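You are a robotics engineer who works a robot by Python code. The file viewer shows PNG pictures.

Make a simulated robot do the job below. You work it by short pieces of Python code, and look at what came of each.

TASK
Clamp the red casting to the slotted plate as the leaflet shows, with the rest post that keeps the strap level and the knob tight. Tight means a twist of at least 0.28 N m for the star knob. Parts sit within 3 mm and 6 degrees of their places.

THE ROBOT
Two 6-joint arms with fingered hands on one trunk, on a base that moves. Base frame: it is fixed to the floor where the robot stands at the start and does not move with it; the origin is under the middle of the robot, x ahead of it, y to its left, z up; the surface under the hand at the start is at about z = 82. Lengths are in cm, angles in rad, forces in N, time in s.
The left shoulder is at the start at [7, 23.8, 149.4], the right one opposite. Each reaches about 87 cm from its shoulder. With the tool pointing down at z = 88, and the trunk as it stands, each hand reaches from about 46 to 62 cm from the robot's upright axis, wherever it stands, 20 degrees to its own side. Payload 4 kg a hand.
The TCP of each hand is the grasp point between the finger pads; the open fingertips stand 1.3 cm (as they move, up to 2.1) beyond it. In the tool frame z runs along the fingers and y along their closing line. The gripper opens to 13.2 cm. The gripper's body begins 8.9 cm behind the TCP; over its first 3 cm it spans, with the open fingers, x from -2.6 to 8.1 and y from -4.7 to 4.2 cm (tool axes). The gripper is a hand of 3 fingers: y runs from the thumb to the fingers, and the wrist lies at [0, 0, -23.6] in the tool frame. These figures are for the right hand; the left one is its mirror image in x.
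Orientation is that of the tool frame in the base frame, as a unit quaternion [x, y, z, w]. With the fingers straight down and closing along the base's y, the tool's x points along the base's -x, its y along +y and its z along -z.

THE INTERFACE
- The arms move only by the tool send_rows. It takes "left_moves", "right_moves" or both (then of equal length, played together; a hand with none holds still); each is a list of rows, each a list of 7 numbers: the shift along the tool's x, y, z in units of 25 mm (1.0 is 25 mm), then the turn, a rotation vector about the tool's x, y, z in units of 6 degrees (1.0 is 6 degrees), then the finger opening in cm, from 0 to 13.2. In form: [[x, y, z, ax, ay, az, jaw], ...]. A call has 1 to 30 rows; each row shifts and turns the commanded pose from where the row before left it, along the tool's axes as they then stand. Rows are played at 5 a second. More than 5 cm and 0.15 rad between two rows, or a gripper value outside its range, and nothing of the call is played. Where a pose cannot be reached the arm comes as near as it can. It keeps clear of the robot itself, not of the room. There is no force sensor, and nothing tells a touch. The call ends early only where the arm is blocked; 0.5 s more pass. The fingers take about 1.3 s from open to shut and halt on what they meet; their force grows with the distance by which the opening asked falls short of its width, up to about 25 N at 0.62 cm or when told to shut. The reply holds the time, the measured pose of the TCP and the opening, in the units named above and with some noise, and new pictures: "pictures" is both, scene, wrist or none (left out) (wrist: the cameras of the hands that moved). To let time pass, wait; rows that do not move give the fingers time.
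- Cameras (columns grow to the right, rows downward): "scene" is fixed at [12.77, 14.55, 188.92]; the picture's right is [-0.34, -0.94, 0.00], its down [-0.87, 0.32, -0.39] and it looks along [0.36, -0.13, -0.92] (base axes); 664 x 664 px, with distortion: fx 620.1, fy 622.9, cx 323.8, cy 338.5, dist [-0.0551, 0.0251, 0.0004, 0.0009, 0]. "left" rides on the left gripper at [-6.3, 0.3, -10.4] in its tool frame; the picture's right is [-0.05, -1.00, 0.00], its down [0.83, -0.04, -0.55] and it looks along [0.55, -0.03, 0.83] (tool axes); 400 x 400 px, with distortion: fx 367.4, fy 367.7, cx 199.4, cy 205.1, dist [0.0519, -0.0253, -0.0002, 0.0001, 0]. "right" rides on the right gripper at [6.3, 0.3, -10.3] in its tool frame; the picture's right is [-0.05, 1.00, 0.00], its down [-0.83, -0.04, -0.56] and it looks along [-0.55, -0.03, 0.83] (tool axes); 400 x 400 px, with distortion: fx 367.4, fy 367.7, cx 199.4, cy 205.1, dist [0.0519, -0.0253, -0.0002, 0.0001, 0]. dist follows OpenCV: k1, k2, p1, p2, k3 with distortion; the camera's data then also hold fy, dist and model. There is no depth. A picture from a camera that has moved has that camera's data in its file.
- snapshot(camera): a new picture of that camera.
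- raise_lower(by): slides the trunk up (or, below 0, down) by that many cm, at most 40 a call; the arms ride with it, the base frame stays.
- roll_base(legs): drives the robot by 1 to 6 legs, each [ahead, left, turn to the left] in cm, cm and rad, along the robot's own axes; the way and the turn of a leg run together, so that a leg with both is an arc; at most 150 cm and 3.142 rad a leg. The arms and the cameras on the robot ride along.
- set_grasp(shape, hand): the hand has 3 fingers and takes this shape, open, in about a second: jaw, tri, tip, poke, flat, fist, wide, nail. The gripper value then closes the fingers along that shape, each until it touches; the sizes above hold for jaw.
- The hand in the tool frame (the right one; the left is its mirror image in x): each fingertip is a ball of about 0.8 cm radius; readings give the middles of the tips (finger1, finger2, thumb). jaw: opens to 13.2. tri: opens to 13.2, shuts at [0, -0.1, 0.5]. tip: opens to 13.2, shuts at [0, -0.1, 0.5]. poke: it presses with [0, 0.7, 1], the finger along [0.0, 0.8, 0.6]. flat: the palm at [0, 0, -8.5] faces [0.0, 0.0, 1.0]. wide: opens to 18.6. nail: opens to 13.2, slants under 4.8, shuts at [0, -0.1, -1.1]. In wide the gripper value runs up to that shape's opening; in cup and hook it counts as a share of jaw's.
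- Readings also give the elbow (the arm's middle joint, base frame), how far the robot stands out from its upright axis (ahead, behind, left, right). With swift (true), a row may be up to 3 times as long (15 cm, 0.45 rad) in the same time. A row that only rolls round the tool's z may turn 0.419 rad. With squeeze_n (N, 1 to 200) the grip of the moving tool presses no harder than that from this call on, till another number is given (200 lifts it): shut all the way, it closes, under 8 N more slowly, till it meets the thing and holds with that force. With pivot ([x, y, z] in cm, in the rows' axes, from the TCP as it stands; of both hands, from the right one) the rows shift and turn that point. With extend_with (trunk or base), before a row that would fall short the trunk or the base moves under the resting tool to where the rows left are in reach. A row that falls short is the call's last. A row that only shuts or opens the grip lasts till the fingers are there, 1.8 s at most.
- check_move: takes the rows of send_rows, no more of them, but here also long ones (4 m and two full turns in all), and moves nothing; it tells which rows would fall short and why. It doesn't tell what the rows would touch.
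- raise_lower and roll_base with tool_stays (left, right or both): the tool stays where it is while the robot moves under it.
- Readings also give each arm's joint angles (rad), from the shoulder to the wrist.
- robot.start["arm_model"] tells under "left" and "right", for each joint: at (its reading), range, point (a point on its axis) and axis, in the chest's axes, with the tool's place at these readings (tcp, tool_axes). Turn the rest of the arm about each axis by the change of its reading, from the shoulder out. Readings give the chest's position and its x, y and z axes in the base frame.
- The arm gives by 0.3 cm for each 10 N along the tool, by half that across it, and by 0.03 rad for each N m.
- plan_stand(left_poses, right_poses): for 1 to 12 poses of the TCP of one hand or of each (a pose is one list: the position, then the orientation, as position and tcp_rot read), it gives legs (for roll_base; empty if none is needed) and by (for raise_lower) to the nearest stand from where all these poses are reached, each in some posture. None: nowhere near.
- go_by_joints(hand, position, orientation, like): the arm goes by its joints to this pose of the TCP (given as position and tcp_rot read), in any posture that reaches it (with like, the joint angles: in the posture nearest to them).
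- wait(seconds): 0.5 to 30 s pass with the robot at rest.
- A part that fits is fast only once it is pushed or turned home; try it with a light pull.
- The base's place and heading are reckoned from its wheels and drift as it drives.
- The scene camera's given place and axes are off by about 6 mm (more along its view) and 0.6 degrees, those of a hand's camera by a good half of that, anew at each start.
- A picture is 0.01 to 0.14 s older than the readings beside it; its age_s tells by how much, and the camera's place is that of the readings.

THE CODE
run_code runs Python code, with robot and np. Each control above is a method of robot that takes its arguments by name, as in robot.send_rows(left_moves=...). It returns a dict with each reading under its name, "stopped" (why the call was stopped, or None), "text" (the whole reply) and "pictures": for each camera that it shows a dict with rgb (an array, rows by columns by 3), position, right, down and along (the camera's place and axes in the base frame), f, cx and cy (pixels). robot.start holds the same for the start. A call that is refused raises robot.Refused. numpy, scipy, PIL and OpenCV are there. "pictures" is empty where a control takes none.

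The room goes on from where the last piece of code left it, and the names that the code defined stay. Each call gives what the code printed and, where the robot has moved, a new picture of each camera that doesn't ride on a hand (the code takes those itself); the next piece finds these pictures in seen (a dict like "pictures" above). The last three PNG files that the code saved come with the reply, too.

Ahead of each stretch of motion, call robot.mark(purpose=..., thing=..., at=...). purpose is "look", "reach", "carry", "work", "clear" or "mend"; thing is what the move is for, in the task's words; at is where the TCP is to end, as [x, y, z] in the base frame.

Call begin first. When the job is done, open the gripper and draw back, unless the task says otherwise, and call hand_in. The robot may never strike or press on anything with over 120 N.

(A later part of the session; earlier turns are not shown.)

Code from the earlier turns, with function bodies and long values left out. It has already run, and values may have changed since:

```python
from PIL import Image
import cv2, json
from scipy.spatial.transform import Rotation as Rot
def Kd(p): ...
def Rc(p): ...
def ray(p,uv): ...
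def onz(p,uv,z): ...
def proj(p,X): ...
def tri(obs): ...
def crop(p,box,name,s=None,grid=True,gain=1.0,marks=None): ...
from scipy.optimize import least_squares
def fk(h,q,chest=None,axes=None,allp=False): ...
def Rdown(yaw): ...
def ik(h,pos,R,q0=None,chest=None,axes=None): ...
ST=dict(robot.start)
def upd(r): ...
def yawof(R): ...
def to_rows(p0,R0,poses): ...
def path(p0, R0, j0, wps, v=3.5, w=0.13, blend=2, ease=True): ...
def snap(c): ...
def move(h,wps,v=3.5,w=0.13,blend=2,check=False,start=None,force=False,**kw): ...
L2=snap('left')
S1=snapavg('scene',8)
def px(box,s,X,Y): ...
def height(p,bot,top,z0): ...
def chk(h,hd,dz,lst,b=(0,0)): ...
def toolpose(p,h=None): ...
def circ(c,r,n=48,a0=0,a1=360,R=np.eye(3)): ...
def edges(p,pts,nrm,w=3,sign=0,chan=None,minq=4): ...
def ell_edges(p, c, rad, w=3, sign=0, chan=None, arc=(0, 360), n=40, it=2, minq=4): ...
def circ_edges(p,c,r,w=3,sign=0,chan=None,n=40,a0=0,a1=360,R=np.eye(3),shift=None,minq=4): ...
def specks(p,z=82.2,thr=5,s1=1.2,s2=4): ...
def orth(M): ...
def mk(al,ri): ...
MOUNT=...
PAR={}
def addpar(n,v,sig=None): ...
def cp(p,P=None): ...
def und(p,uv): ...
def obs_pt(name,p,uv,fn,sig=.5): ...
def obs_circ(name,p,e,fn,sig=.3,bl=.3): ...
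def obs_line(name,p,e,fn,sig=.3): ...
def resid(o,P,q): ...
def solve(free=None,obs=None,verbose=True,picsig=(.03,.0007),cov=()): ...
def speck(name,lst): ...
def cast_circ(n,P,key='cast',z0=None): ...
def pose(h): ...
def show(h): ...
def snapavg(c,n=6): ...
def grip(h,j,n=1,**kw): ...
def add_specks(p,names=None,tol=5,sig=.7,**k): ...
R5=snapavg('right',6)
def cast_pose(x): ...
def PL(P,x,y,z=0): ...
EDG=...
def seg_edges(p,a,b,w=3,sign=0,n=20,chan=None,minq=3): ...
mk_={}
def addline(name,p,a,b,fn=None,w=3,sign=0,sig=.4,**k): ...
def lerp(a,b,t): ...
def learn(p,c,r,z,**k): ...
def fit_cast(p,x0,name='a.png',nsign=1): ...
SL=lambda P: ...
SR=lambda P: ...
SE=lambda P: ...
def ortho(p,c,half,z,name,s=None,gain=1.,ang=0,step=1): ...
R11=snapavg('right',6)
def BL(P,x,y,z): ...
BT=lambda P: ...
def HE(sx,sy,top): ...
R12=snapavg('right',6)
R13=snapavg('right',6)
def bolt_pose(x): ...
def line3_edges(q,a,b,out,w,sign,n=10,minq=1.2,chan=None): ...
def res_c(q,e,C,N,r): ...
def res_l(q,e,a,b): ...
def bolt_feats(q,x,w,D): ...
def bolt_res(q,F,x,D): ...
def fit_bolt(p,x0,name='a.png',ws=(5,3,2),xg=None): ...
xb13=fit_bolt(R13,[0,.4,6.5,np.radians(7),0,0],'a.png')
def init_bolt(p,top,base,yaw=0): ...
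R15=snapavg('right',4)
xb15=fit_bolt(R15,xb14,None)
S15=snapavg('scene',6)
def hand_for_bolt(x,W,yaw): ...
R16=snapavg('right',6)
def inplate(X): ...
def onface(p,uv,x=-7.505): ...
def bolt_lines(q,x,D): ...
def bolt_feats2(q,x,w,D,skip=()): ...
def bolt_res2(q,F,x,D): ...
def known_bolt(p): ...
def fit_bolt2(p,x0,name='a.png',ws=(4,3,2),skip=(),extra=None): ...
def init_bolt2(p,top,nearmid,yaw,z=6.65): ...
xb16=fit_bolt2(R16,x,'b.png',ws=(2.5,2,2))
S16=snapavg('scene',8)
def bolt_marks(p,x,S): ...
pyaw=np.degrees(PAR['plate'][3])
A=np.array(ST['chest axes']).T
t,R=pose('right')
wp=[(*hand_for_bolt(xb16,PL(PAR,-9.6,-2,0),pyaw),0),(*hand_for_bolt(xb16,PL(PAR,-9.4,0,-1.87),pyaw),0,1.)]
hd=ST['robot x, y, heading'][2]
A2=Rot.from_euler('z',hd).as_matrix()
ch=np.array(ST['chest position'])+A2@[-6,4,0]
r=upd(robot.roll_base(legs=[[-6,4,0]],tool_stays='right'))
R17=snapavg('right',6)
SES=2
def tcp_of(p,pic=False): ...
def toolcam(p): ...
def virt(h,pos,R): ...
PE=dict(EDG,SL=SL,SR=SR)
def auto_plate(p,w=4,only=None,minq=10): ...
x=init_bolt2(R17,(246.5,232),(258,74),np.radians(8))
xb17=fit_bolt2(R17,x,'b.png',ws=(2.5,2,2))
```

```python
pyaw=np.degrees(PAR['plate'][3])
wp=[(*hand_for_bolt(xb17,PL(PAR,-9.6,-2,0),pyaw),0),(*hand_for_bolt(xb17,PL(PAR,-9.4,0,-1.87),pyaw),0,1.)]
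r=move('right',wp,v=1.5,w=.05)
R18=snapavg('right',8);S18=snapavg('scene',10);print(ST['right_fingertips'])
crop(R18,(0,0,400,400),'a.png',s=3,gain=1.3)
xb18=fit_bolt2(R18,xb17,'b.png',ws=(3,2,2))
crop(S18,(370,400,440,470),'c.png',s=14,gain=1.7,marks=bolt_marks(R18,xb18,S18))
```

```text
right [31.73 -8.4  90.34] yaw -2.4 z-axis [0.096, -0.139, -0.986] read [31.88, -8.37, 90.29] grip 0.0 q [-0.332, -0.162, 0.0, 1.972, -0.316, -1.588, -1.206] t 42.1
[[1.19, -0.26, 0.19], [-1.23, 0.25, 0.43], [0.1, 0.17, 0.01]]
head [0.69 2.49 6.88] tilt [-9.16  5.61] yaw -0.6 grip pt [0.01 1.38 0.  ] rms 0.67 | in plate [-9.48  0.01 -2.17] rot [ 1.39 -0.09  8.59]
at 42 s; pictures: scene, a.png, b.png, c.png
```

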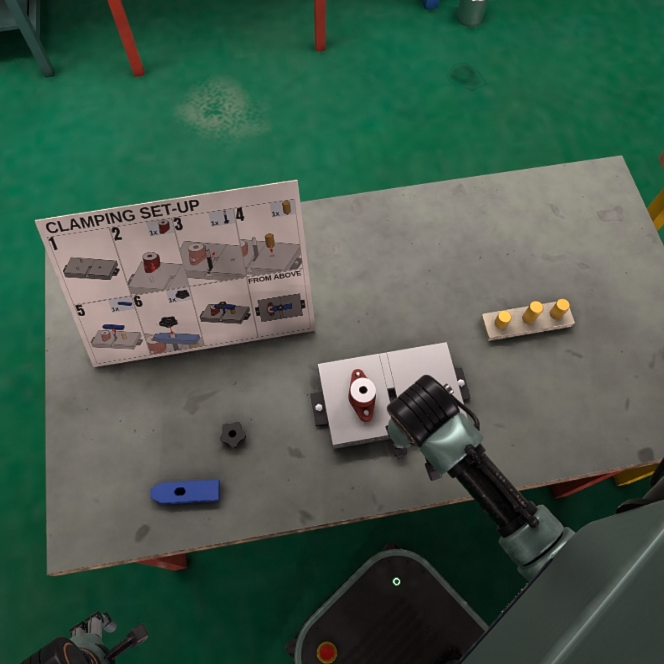

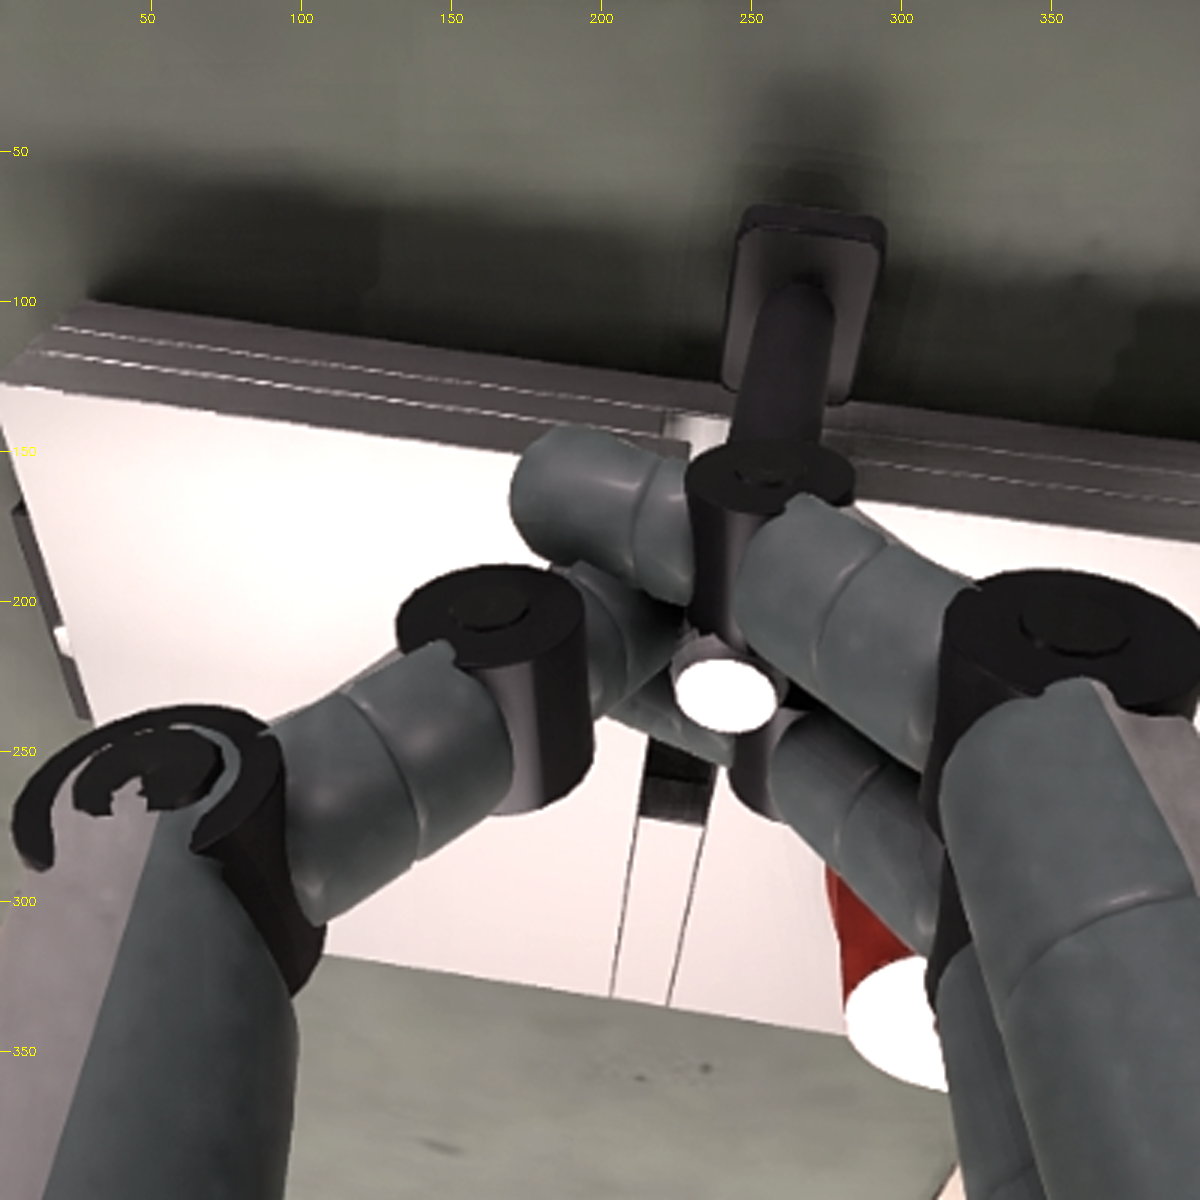

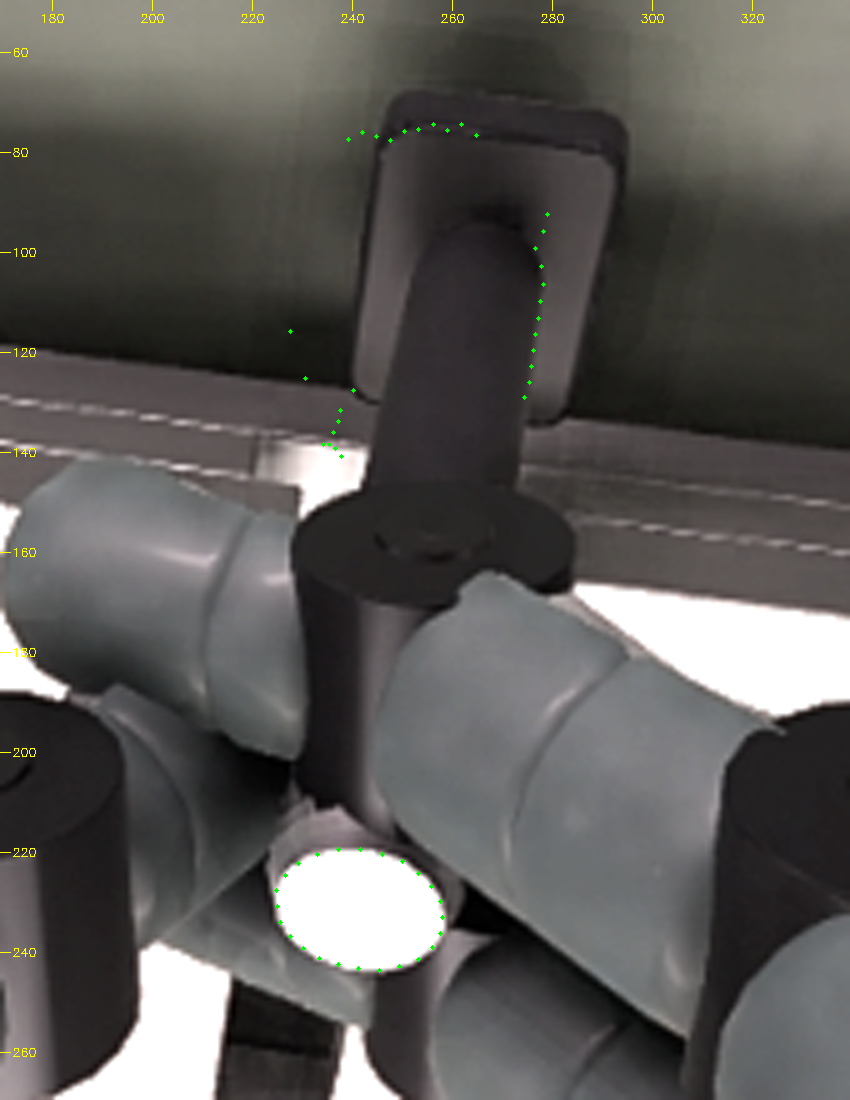

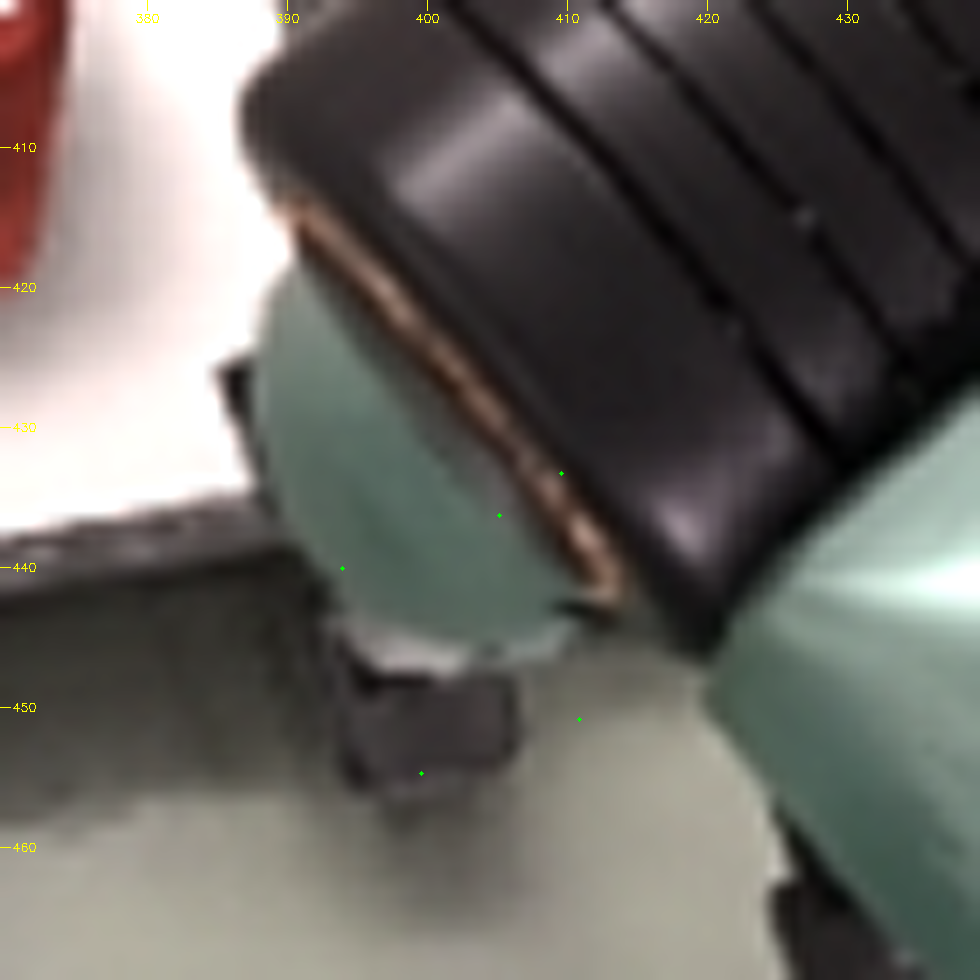

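```python
auto_plate(R18,w=3);add_specks(R18,thr=2.5)
solve(cov=['ses2','plate'])
x=init_bolt2(R18,(241.3,231.3),(272,69.5),np.radians(8))
xb18=fit_bolt2(R18,x,'b.png',ws=(2.5,2,2))
print(PAR['pic%d'%id(R18)])
crop(S18,(380,430,420,465),'c.png',s=24,gain=2,marks=bolt_marks(R18,xb18,S18)[[1,2]])
for n,uv in [('floorR',(221,136.3)),('lipR',(221,145.5)),('neck',(229.5,147)),('seam0',(300,147)),('seam1',(300,155))]: print(n,onface(R18,uv))
```

```text
far 28 -1.67; near 17 -2.69; right 22 1.59; SL 12 1.40; SR 18 1.22; 
s9 [ 0.2 -1.8]; s10 [ 0.2 -1.8]; 
chi2 104.65246181376332 1615
  res s11 right [16] 0.82
ses2 [0.1425, -0.1377, 0.0021] +- [0.043, 0.07, 0.002]
plate [41.138, -8.52, 85.274, -0.173] +- [0.029, 0.028, 0.168, 0.001]
head [1.06 3.03 6.62] tilt [-12.88   7.11] yaw 6.7 grip pt [0.22 1.51 0.  ] rms 0.38 | in plate [-9.85  0.58 -1.98] rot [4.88 1.97 1.31]
[ 0.06  0.02  0.01  0.   -0.    0.  ]
floorR [-7.5  -1.25 -2.02]
lipR [-7.5  -1.17 -1.12]
neck [-7.5  -0.75 -1.09]
seam0 [-7.5   2.78 -1.99]
seam1 [-7.5   2.71 -1.21]
at 42 s; pictures: b.png, c.png
```

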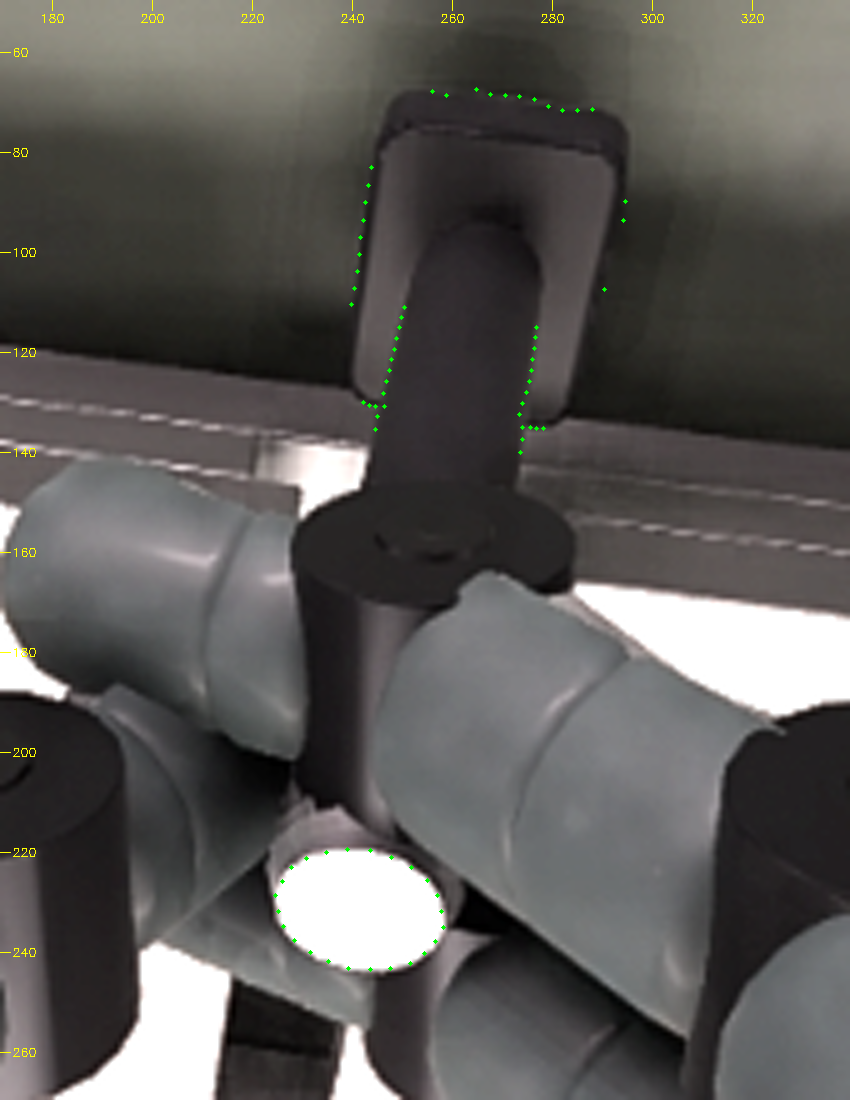

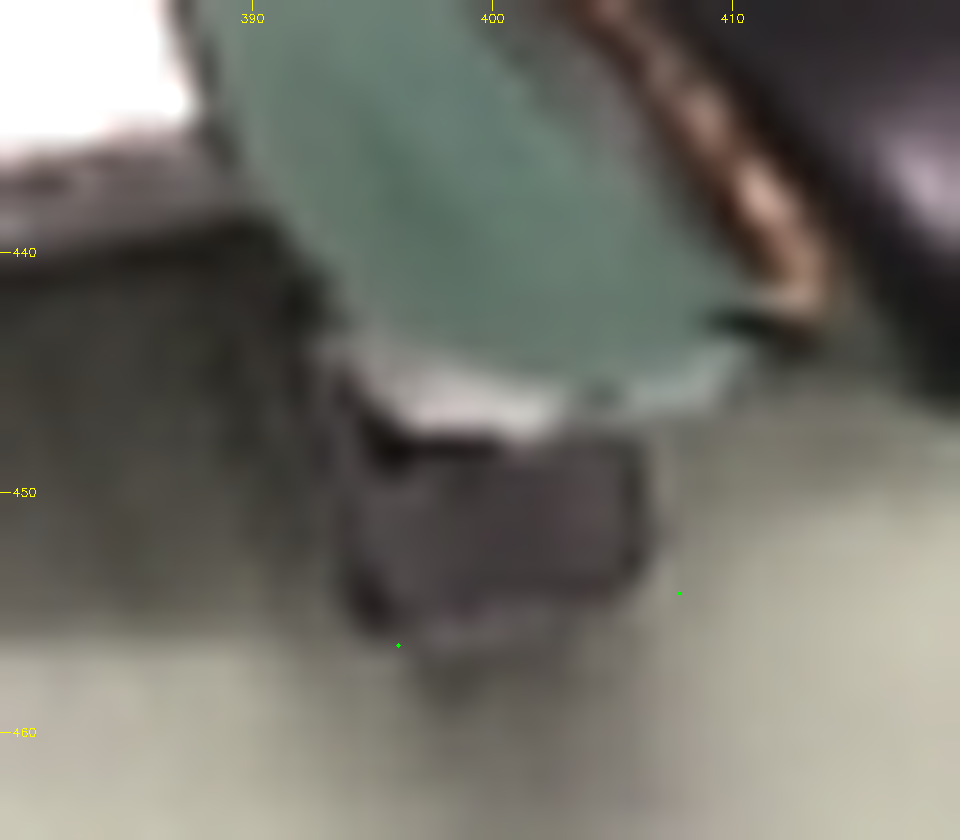

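```python
def head_outline(z,hx=1.4,hy=1.094,r=.3):
    pts=[]
    for sx,sy,a0 in[(1,1,0),(-1,1,90),(-1,-1,180),(1,-1,270)]:
        for a in np.radians(np.linspace(a0,a0+90,5)): pts.append((sx*(hx-r)+r*np.cos(a),sy*(hy-r)+r*np.sin(a),z))
    return np.array(pts)
def draw(p,box,s,polys,name,gain=1.5,q=None):
    im=crop(p,box,name,s=s,gain=gain); q=q or cp(p)
    for P,col in polys:
        u=(proj(q,P)-box[:2]+.5)*s; cv2.polylines(im,[u.round().astype(np.int32)],True,col,1,cv2.LINE_AA)
    Image.fromarray(im).save(name); return im
def bolt_polys(p,x):
    t,R=tcp_of(p,True);c,Rb=bolt_pose(x);return [((t+R@c)+head_outline(z)@(R@Rb).T,col) for z,col in[(.7,(0,255,0)),(.03,(255,255,0))]]
a=draw(S18,(385,437,415,463),20,bolt_polys(R18,xb18),'a.png',2)
b=draw(S1,(492,232,522,258),20,bolt_polys(R12,known_bolt(R12)),'a.png',1.6)
c=draw(S16,(412,422,442,448),20,bolt_polys(R16,xb16),'a.png',2)
d=draw(S15,(487,222,517,248),20,bolt_polys(R15,fit_bolt2(R15,xb15,None)),'a.png',1.6)
Image.fromarray(np.vstack([np.hstack([a,b]),np.hstack([c,d])])).save('a.png')
draw(R18,(215,55,315,155),10,bolt_polys(R18,xb18),'b.png',2.2)
t,R=tcp_of(R18,True);c,Rb=bolt_pose(xb18);H=t+R@c;o=cp(R18)['position'];print(proj(cp(S18),H+(H-o)/(o-H)[2]*.3)-proj(cp(S18),H))
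```

```text
head [0.45 1.94 6.72] tilt [-4.85  2.98] yaw 8.8 grip pt [0.1  1.37 0.  ] rms 0.18 | in plate [ 28.27 -29.11  -1.47] rot [  6.3    0.17 -76.89]
[-0.51 -0.29]
at 42 s; pictures: a.png, b.png
```

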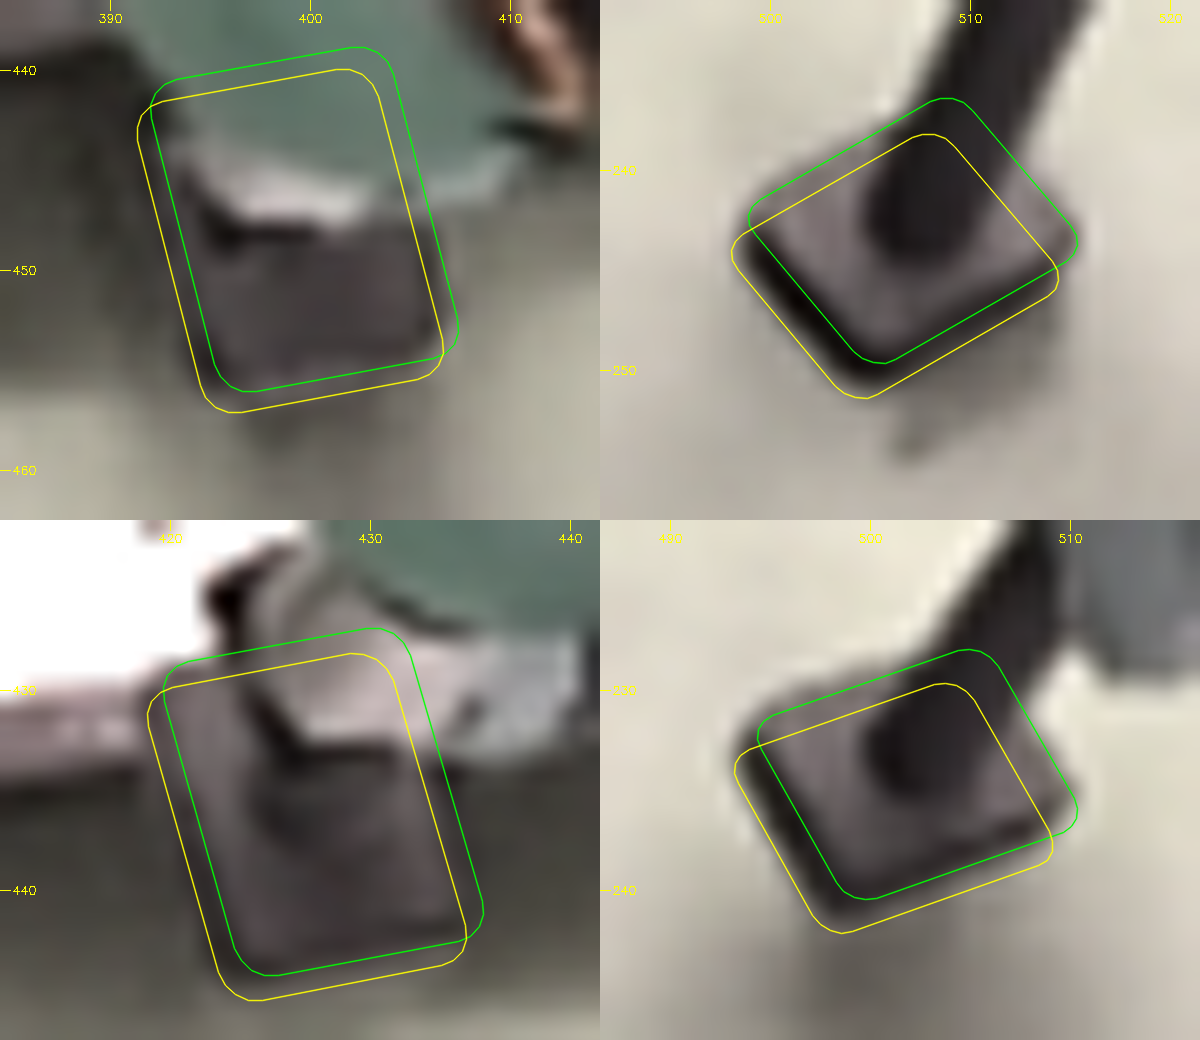

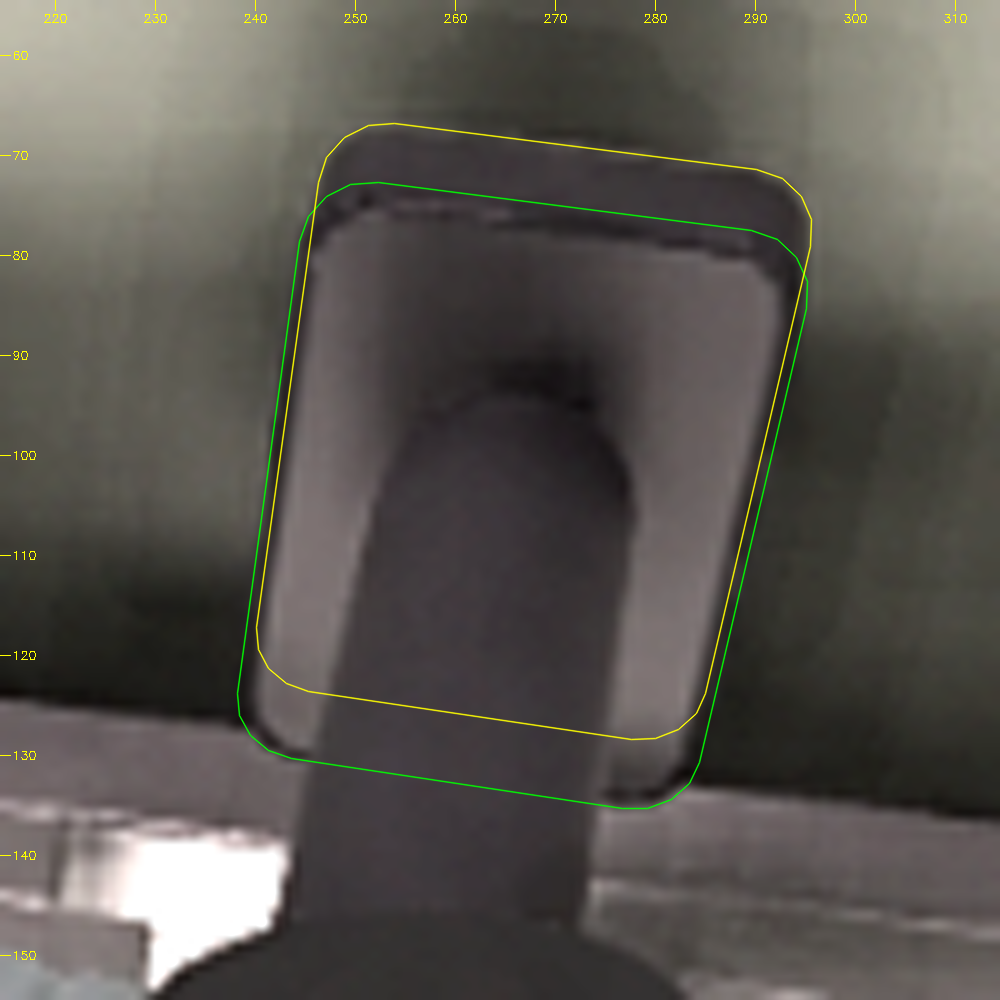

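```python
BI=dict(L=8.9,rt=.492,hx=1.32,hy=.99,t=.78)
def in_lines(x,D):
    c,R=bolt_pose(x); T=lambda *v:c+R@np.array(v,float); t=D['t']
    Ls={'l':(T(-.9,D['hy'],t),T(.9,D['hy'],t),R[:,1]),'r':(T(-.9,-D['hy'],t),T(.9,-D['hy'],t),-R[:,1]),
        'nl':(T(-D['hx'],.45,t),T(-D['hx'],.75,t),-R[:,0]),'nr':(T(-D['hx'],-.75,t),T(-D['hx'],-.45,t),-R[:,0]),
        'fl':(T(D['hx'],.72,t),T(D['hx'],.8,t),R[:,0]),'fr':(T(D['hx'],-.8,t),T(D['hx'],-.72,t),R[:,0])}
    return Ls,(T(0,0,D['L']),R[:,2],D['rt']),R
def in_feats(q,x,w,D,skip=()):
    Ls,(C,N,r),R=in_lines(x,D); F={'top':circ_edges(q,C,r,w=w,sign=-1,R=R,n=24,minq=3)}
    for k,(a,b,o) in Ls.items():
        if k not in skip: F[k]=line3_edges(q,a,b,o,min(w,2.5),-1,n={'f':3,'n':5}.get(k[0],16),minq=1.5)
    return F
def in_res(q,F,x,D):
    Ls,(C,N,r),R=in_lines(x,D); return np.concatenate([res_c(q,F['top'],C,N,r)]+[res_l(q,F[k],Ls[k][0],Ls[k][1]) for k in F if k!='top'])
data=[(toolcam(p),known_bolt(p)) for p in(R11,R12)];ks=['L','rt','hx','hy']
for it in range(2):
    Fs=[in_feats(q,x,2.5,BI) for q,x in data]
    def f(y): 
        D=dict(BI,**dict(zip(ks,y))); return np.r_[np.concatenate([in_res(q,F,x+np.r_[y[4+3*i:6+3*i],0,0,0,y[6+3*i]],D) for i,((q,x),F) in enumerate(zip(data,Fs))])/.3,y[4:]/.05]
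    s=least_squares(f,[BI[k] for k in ks]+[0]*6,loss='soft_l1'); BI.update(zip(ks,s.x)); print(np.round(s.x,3).tolist(),np.abs(s.fun).mean()*.3)
def fit_bolt3(p,x0,name='a.png',ws=(3,2,2),skip=(),ln=None):
    q=toolcam(p); x=np.array(x0,float)
    for w in ws:
        F=in_feats(q,x,w,BI,skip)
        def f(y):
            c,R=bolt_pose(y[:6])
            return np.r_[in_res(q,F,y[:6],dict(BI,rt=BI['rt']+y[6],hy=BI['hy']+y[7],hx=BI['hx']+y[7]))/.3,y[6]/.002,y[7]/.002,0 if ln is None else (-c[2]/R[2,2]-ln)/.005]
        s=least_squares(f,np.r_[x,0,0],loss='soft_l1'); x=s.x[:6]
    c,R=bolt_pose(x); g=c+R[:,2]*(-c[2]/R[2,2])
    if name: crop(p,(170,40,340,270),name,s=5,gain=1.7,marks=np.vstack([e for e in F.values() if len(e)]))
    t,Rt=tcp_of(p,True); W=Rot.from_euler('z',-PAR['plate'][3]).as_matrix()@Rt@R
    print('head',c,'len %.2f'%(-c[2]/R[2,2]),'tilt',np.degrees(x[3:5]),'yaw %.1f'%np.degrees(x[5]),'grip',g[:2],'rms %.2f'%(np.sqrt(np.mean(s.fun**2))*.3),'| plate',inplate(t+Rt@c),'rot',np.degrees(Rot.from_matrix(W).as_rotvec())); return x
fit_bolt3(R12,data[1][1],None);print(data[1][1])
fit_bolt3(R13,xb13,None,skip=('fl','fr'));fit_bolt3(R15,xb15,None,skip=('fl',));fit_bolt3(R16,xb16,None);fit_bolt3(R17,xb17,None)
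xb18=fit_bolt3(R18,xb18,'b.png')
```

```text
[8.951, 0.49, 1.294, 0.987, -0.025, -0.005, -0.003, -0.012, -0.021, 0.002] 0.16848956521895
[8.951, 0.489, 1.294, 0.987, -0.025, -0.005, -0.003, -0.012, -0.021, 0.003] 0.1657786260454377
head [-0.07  0.15  6.38] len 6.38 tilt [ 0.17 -0.13] yaw 0.5 grip [-0.05  0.17] rms 0.17 | plate [ 26.96 -30.26  -3.08] rot [ -0.02  -0.02 -68.63]
[-0.04  0.17  6.37  0.   -0.    0.01]
head [-0.    0.24  6.29] len 6.36 tilt [ 8.19 -0.87] yaw 1.9 grip [0.09 1.15] rms 0.21 | plate [ 26.86 -30.27  -2.86] rot [ -7.57   3.88 -70.  ]
head [0.48 1.94 6.71] len 6.75 tilt [-4.88  2.89] yaw 8.8 grip [0.14 1.37] rms 0.25 | plate [ 28.26 -29.08  -1.46] rot [  6.28   0.08 -76.95]
head [0.87 2.58 6.74] len 6.87 tilt [-9.17  5.85] yaw 7.8 grip [0.17 1.49] rms 0.27 | plate [-9.29 -3.97  1.01] rot [4.07 3.38 1.28]
head [0.85 2.41 6.78] len 6.87 tilt [-7.86  5.6 ] yaw 8.0 grip [0.18 1.48] rms 0.23 | plate [-9.03 -4.07  0.87] rot [2.74 3.   0.78]
head [1.06 3.04 6.67] len 6.90 tilt [-12.88   7.13] yaw 6.8 grip [0.21 1.51] rms 0.38 | plate [-9.78  0.63 -2.02] rot [4.92 1.94 1.24]
at 42 s; pictures: b.png
```

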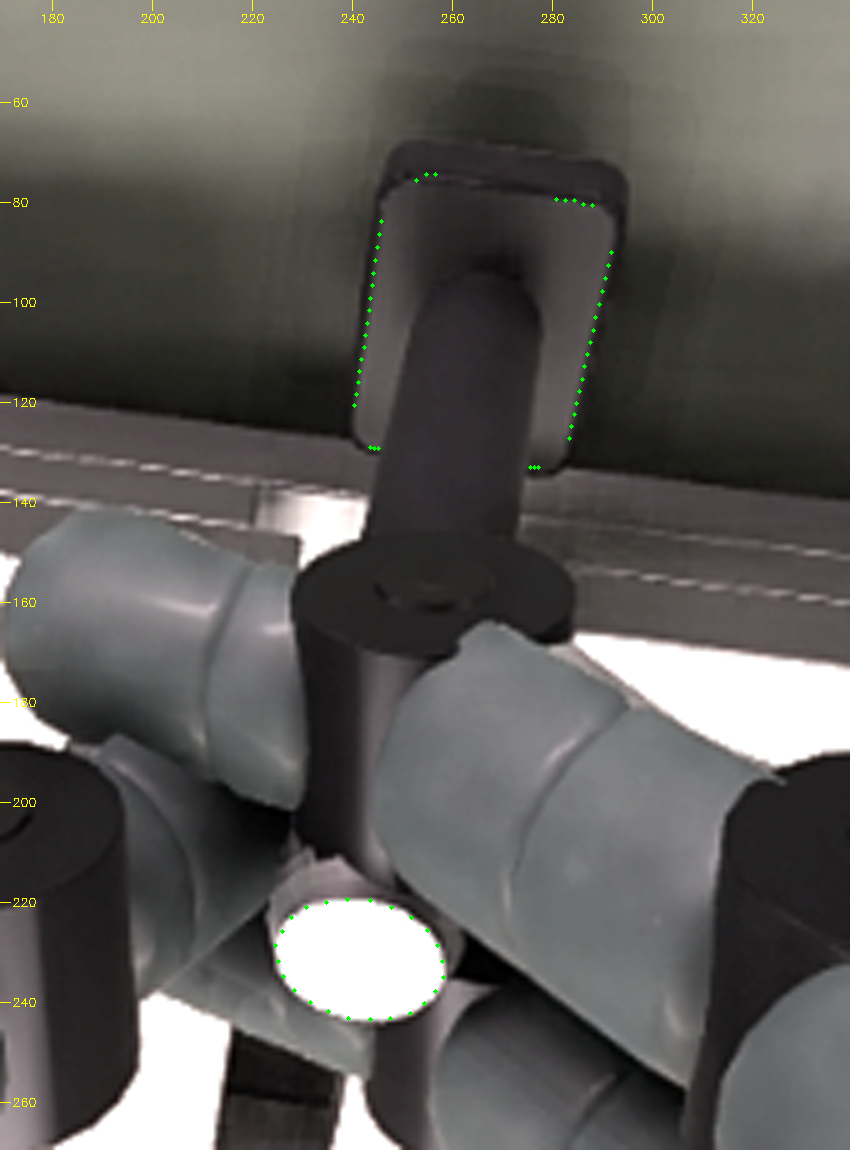

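```python
pyaw=np.degrees(PAR['plate'][3])
r=move('right',[(*hand_for_bolt(xb18,PL(PAR,-9.25,0,-1.92),pyaw),0)],v=.5,w=.04,blend=1,start=tcp_of(R18,True))
R19=snapavg('right',8);print(ST['right_fingertips'])
auto_plate(R19,w=3);add_specks(R19,thr=2.5);solve()
xb19=fit_bolt3(R19,xb18,'b.png',ws=(3,3,2,2))
crop(R19,(0,0,400,400),'a.png',s=3,gain=1.3)
```

```text
right [31.78 -8.44 90.45] yaw -2.5 z-axis [0.091, -0.147, -0.985] read [31.93, -8.32, 90.49] grip 0.0 q [-0.326, -0.168, 0.0, 1.97, -0.33, -1.599, -1.21] t 43.0
[[1.19, -0.26, 0.19], [-1.23, 0.25, 0.43], [0.1, 0.17, 0.01]]
far 28 -1.24; near 32 -2.29; right 24 0.83; SL 9 0.71; SR 16 0.68; 
s9 [ 0.2 -1.3]; s10 [ 0.3 -1.3]; 
chi2 109.94346075114862 1728
  res s11 right [16] 0.84
head [1.06 3.05 6.73] len 6.96 tilt [-13.02   7.36] yaw 7.2 grip [0.18 1.49] rms 0.33 | plate [-9.78  0.51 -1.96] rot [4.52 2.39 0.66]
at 43 s; pictures: scene, b.png, a.png
```

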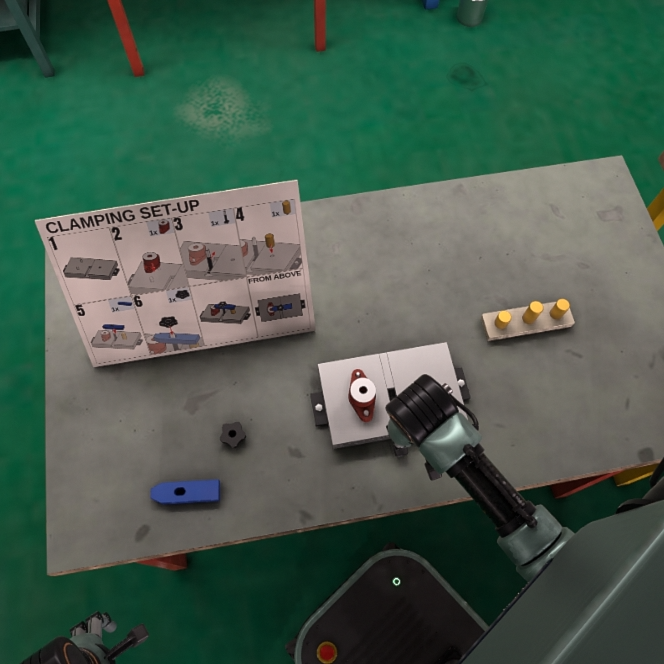

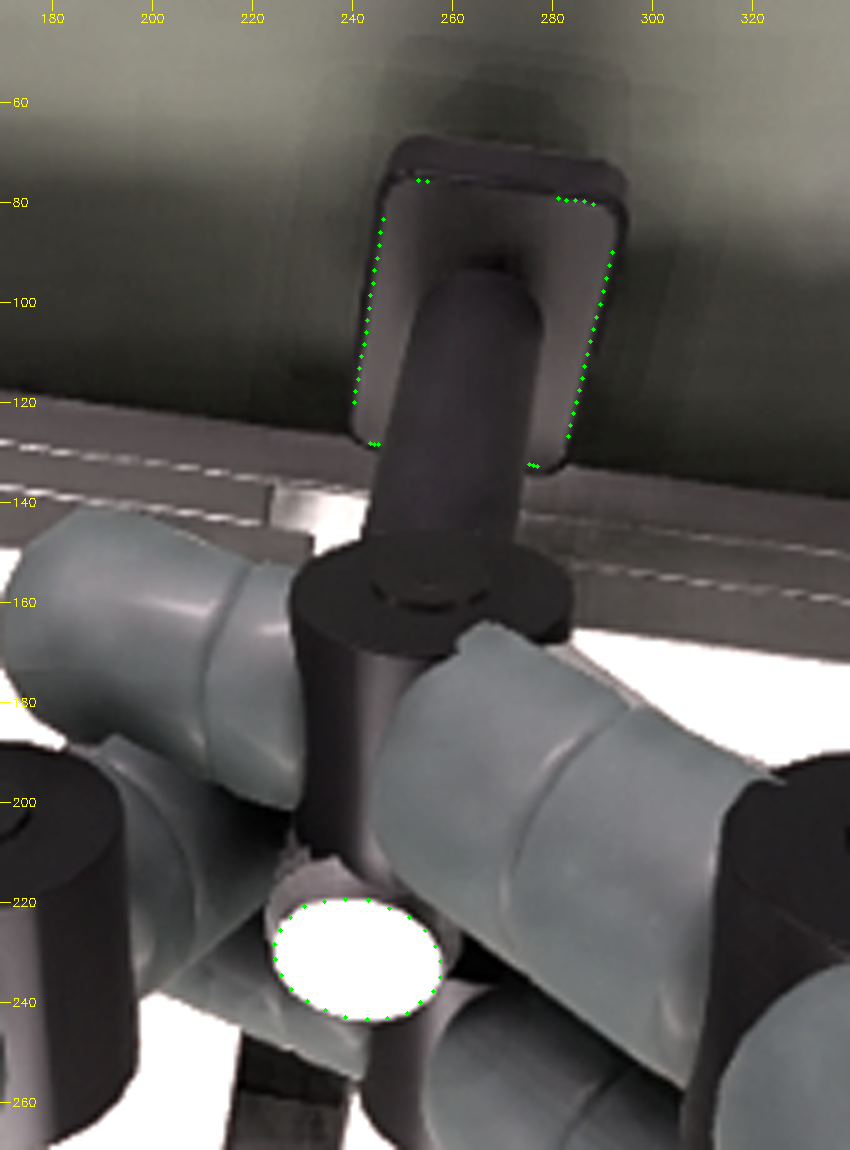

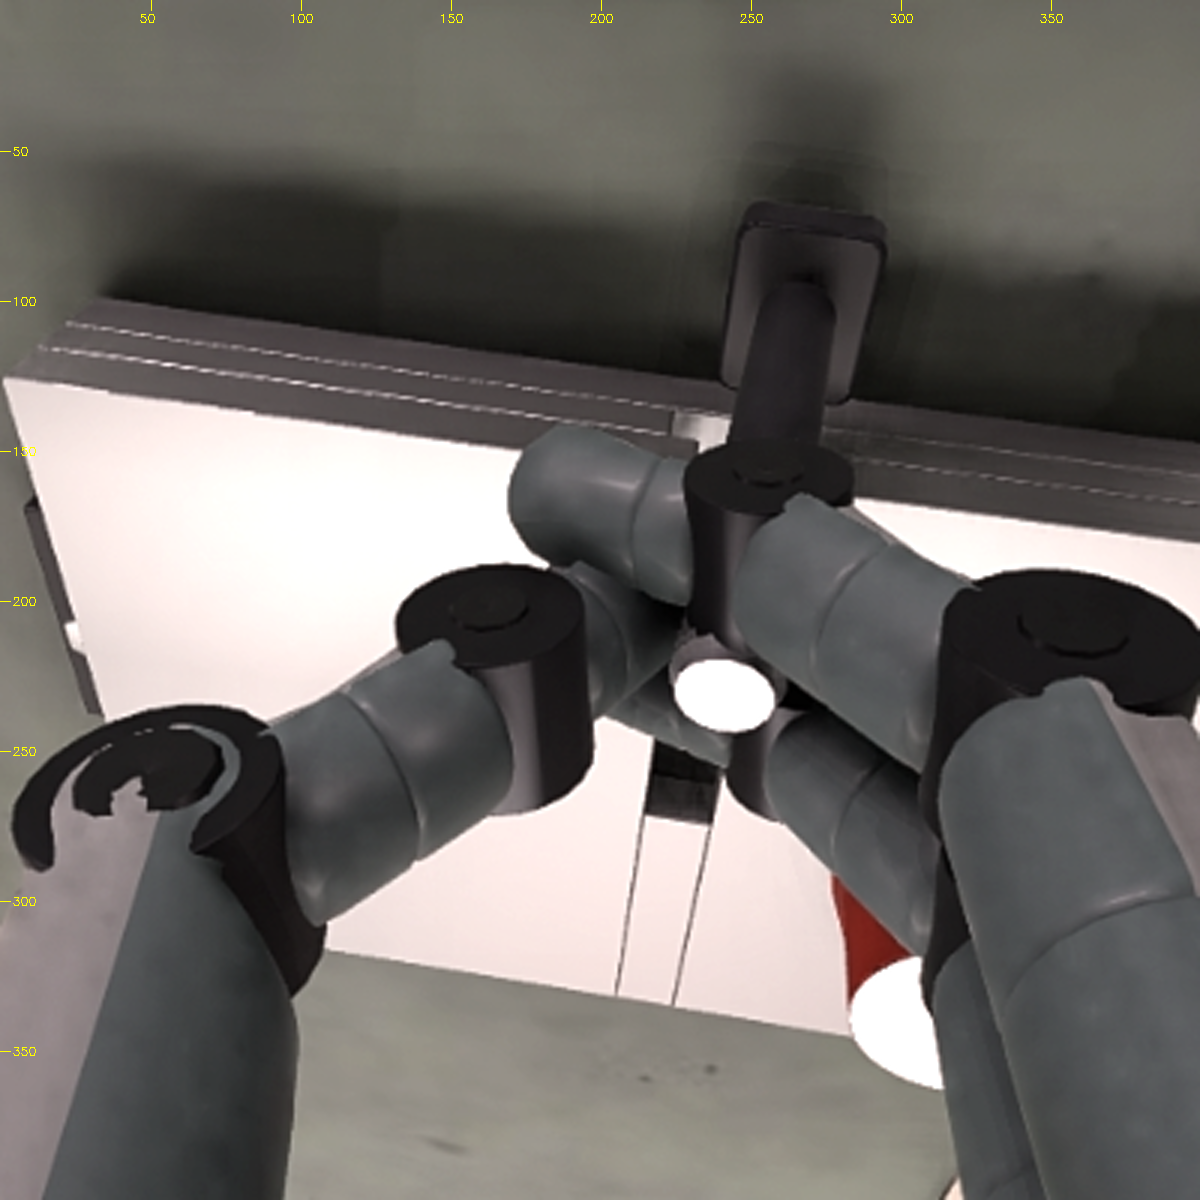

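```python
print(r['text'])
p0,R0=tcp_of(R18,True);ps=path(p0,R0,0,[(*hand_for_bolt(xb18,PL(PAR,-9.25,0,-1.92),pyaw),0)],.5,.04,1);print(np.array(to_rows(p0,R0,ps)))
p0,R0=tcp_of(R19,True);ps=path(p0,R0,0,[(*hand_for_bolt(xb19,PL(PAR,-9.25,0,-1.92),pyaw),0)],.5,.04,1);print(robot.check_move(right_moves=to_rows(p0,R0,ps))['text'])
```

```text
clock: 43.0
left_position: [15.01, 44.27, 95.11]
left_tcp_rot: [0.622, 0.783, 0.003, 0.0]
left_grip_width: 7.99
left_shape: jaw
left_fingertips: [[-1.19, 4.8, 0.54], [1.2, 4.85, 0.49], [0.0, -4.89, 0.38]]
left_joint angles: [-0.155, 0.316, 0.0, 1.958, 0.316, -1.778, -0.049]
left_elbow: [-15.34, 34.52, 115.06]
right_position: [31.93, -8.32, 90.49]
right_tcp_rot: [0.019, 0.996, -0.073, 0.047]
right_grip_width: 0.0
right_shape: jaw
right_fingertips: [[1.19, -0.26, 0.19], [-1.23, 0.25, 0.43], [0.1, 0.17, 0.01]]
right_joint angles: [-0.326, -0.168, 0.0, 1.97, -0.33, -1.599, -1.21]
right_elbow: [-0.12, -15.42, 114.64]
right joints allow a turn about the tool's z of: [4.189, -1.745]
trunk travel left (down, up): [-90.0, 4.0]
robot x, y, heading: [-7.31, 1.3, 0.399]
stands out: [44.3, 26.5, 39.9, 30.0]
chest position: [-6.86, 1.51, 145.35]
chest axes: [[0.923, 0.3847, -0.0011], [-0.3847, 0.923, -0.0004], [0.0009, 0.0008, 1.0]]
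[[-0.02 -0.01 -0.01  0.13 -0.03  0.02  0.  ]
 [-0.03 -0.01 -0.03  0.3  -0.07  0.05  0.  ]
 [-0.04 -0.02 -0.03  0.3  -0.07  0.05  0.  ]
 [-0.02 -0.01 -0.01  0.13 -0.03  0.02  0.  ]]
every row is in reach
right fingertips at the last pose, as now bent (base frame): [[30.9, -8.5, 90.3], [33.4, -8.2, 90.3], [32.1, -8.2, 90.6]]
at 43 s; pictures: scene
```

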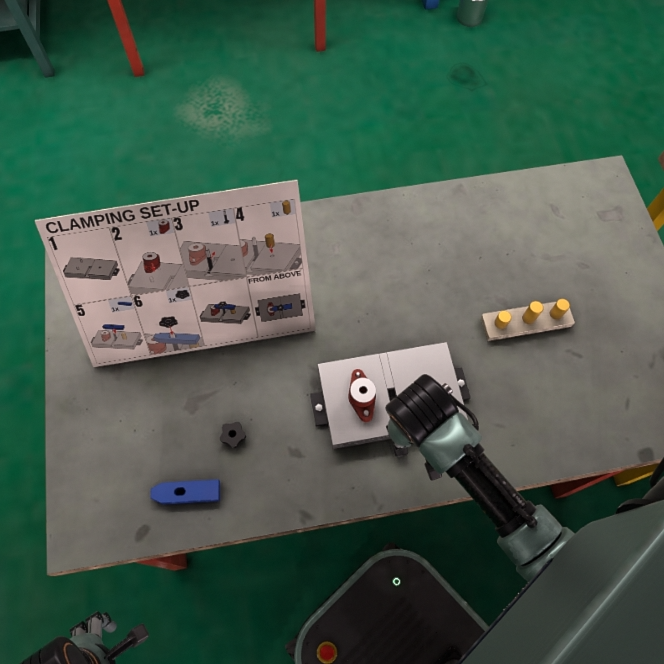

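```python
show('right')
R20=snapavg('right',8)
print(R20['position']-R19['position'],R19['spread'])
```

```text
right [31.83 -8.42 90.45] yaw -2.5 z-axis [0.091, -0.147, -0.985] read [31.93, -8.32, 90.49] grip 0.0 q [-0.326, -0.168, 0.0, 1.97, -0.33, -1.599, -1.21] t 43.0
[0. 0. 0.] [0. 0. 0.]
at 43 s; pictures: none, as the robot has not moved
```

```python
for row in [[-.11,-.05,-.08,.8,-.25,.1,0],[-.11,-.05,-.08,1.6,-.5,.1,0],[0,0,0,3,-1,0,0],[-.4,0,0,0,0,0,0]]:
    print(row,robot.check_move(right_moves=[row])['text'],'\n')
p_,R_=hand_for_bolt(xb19,PL(PAR,-9.25,0,-1.92),pyaw);A=np.array(ST['chest axes']).T
q_,e=ik('right',p_,R_,q0=ST['right_joint angles'],chest=ST['chest position'],axes=A);print(p_,R_[:,2],q_,e)
```

```text
[-0.11, -0.05, -0.08, 0.8, -0.25, 0.1, 0] right hand would fall short: row 1 (row 1: the arm would meet the robot's body; short by 0.4 cm and 0.087 rad; no clear posture reaches the last pose from here; it does with the base 7.1 cm ahead and 7.1 to the left; it does with the tool turned by [0.017, 0.262, -0.052] rad about the base axes; with extend_with the robot looks for a place from which the rows are in reach)
right fingertips at the last pose, as now bent (base frame): [[31.0, -8.7, 90.4], [33.4, -8.3, 90.4], [32.1, -8.3, 90.6]] 

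[-0.11, -0.05, -0.08, 1.6, -0.5, 0.1, 0] right hand would fall short: row 1 (row 1: the arm would meet the robot's body; short by 0.4 cm and 0.175 rad; no clear posture reaches the last pose from here; it does with the base 7.1 cm ahead and 7.1 to the left; it does with the tool turned by [0.017, 0.244, -0.087] rad about the base axes; with extend_with the robot looks for a place from which the rows are in reach)
right fingertips at the last pose, as now bent (base frame): [[31.0, -8.7, 90.4], [33.4, -8.3, 90.4], [32.1, -8.3, 90.6]] 

[0, 0, 0, 3, -1, 0, 0] right hand would fall short: row 1 (row 1: the arm would meet the robot's body; short by 0.0 cm and 0.332 rad; no clear posture reaches the last pose from here; it does with the base 0.0 cm ahead and 10.0 to the left; it does with the tool turned by [0.401, 0.332, -0.087] rad about the base axes; with extend_with the robot looks for a place from which the rows are in reach)
right fingertips at the last pose, as now bent (base frame): [[30.7, -8.6, 90.1], [33.1, -8.3, 90.2], [31.9, -8.2, 90.3]] 

[-0.4, 0, 0, 0, 0, 0, 0] every row is in reach
right fingertips at the last pose, as now bent (base frame): [[31.7, -8.6, 90.2], [34.1, -8.2, 90.2], [32.9, -8.2, 90.5]] 

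[32.11 -8.38 90.66] [ 0.12 -0.23 -0.97] [-0.3  -0.24  0.    1.93 -0.49 -1.58 -1.22] 2.1125665650549502e-13
at 43 s; pictures: scene
```

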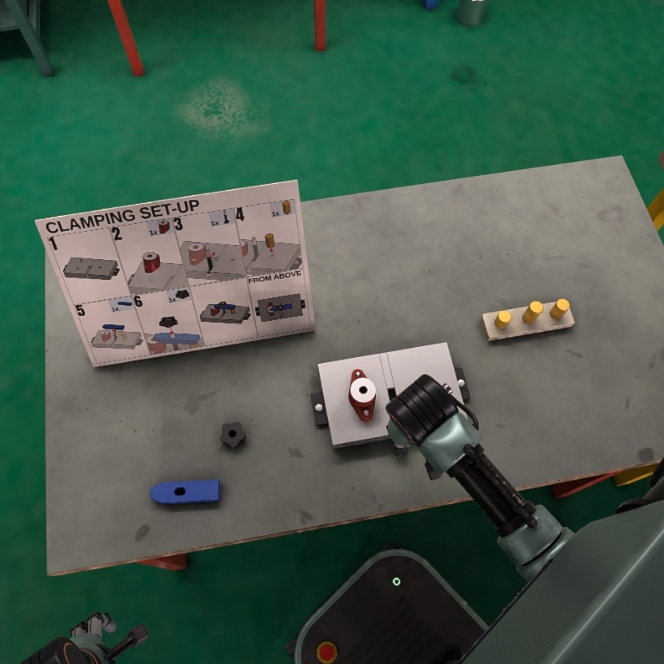

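```python
r=upd(robot.roll_base(legs=[[0,6,0]],tool_stays='right'));print(ST['right_joint angles'],ST['robot x, y, heading'],ST['right_fingertips'],r['stopped'])
SES=3;addpar('ses3',PAR['ses2'],[.4,.4,.008])
R21=snapavg('right',8)
auto_plate(R21,w=6);add_specks(R21,thr=2.5);solve(cov=['ses3','plate'])
crop(R21,(0,0,400,400),'a.png',s=3,gain=1.3,marks=np.vstack(mk_[id(R21)]))
xb21=fit_bolt3(R21,xb19,'b.png',ws=(3,3,2,2))
```

```text
[-0.323, 0.099, 0.0, 1.974, -0.079, -1.625, -1.108] [-8.99, 6.95, 0.394] [[1.19, -0.26, 0.19], [-1.23, 0.25, 0.43], [0.1, 0.17, 0.01]] None
far 28 -0.29; near 34 -0.26; right 24 -0.65; SR 16 -1.51; 
s9 [ 1.  -0.5]; s10 [ 0.9 -0.4]; 
chi2 114.07108400459302 1834
  res s11 right [16] 0.84
ses3 [0.223, -0.0999, -0.0003] +- [0.049, 0.084, 0.002]
plate [41.135, -8.519, 85.263, -0.173] +- [0.028, 0.028, 0.164, 0.001]
head [1.04 3.07 6.69] len 6.92 tilt [-13.2    6.88] yaw 7.8 grip [0.21 1.5 ] rms 0.42 | plate [-9.58  0.39 -1.95] rot [4.71 1.99 0.01]
at 45 s; pictures: scene, a.png, b.png
```

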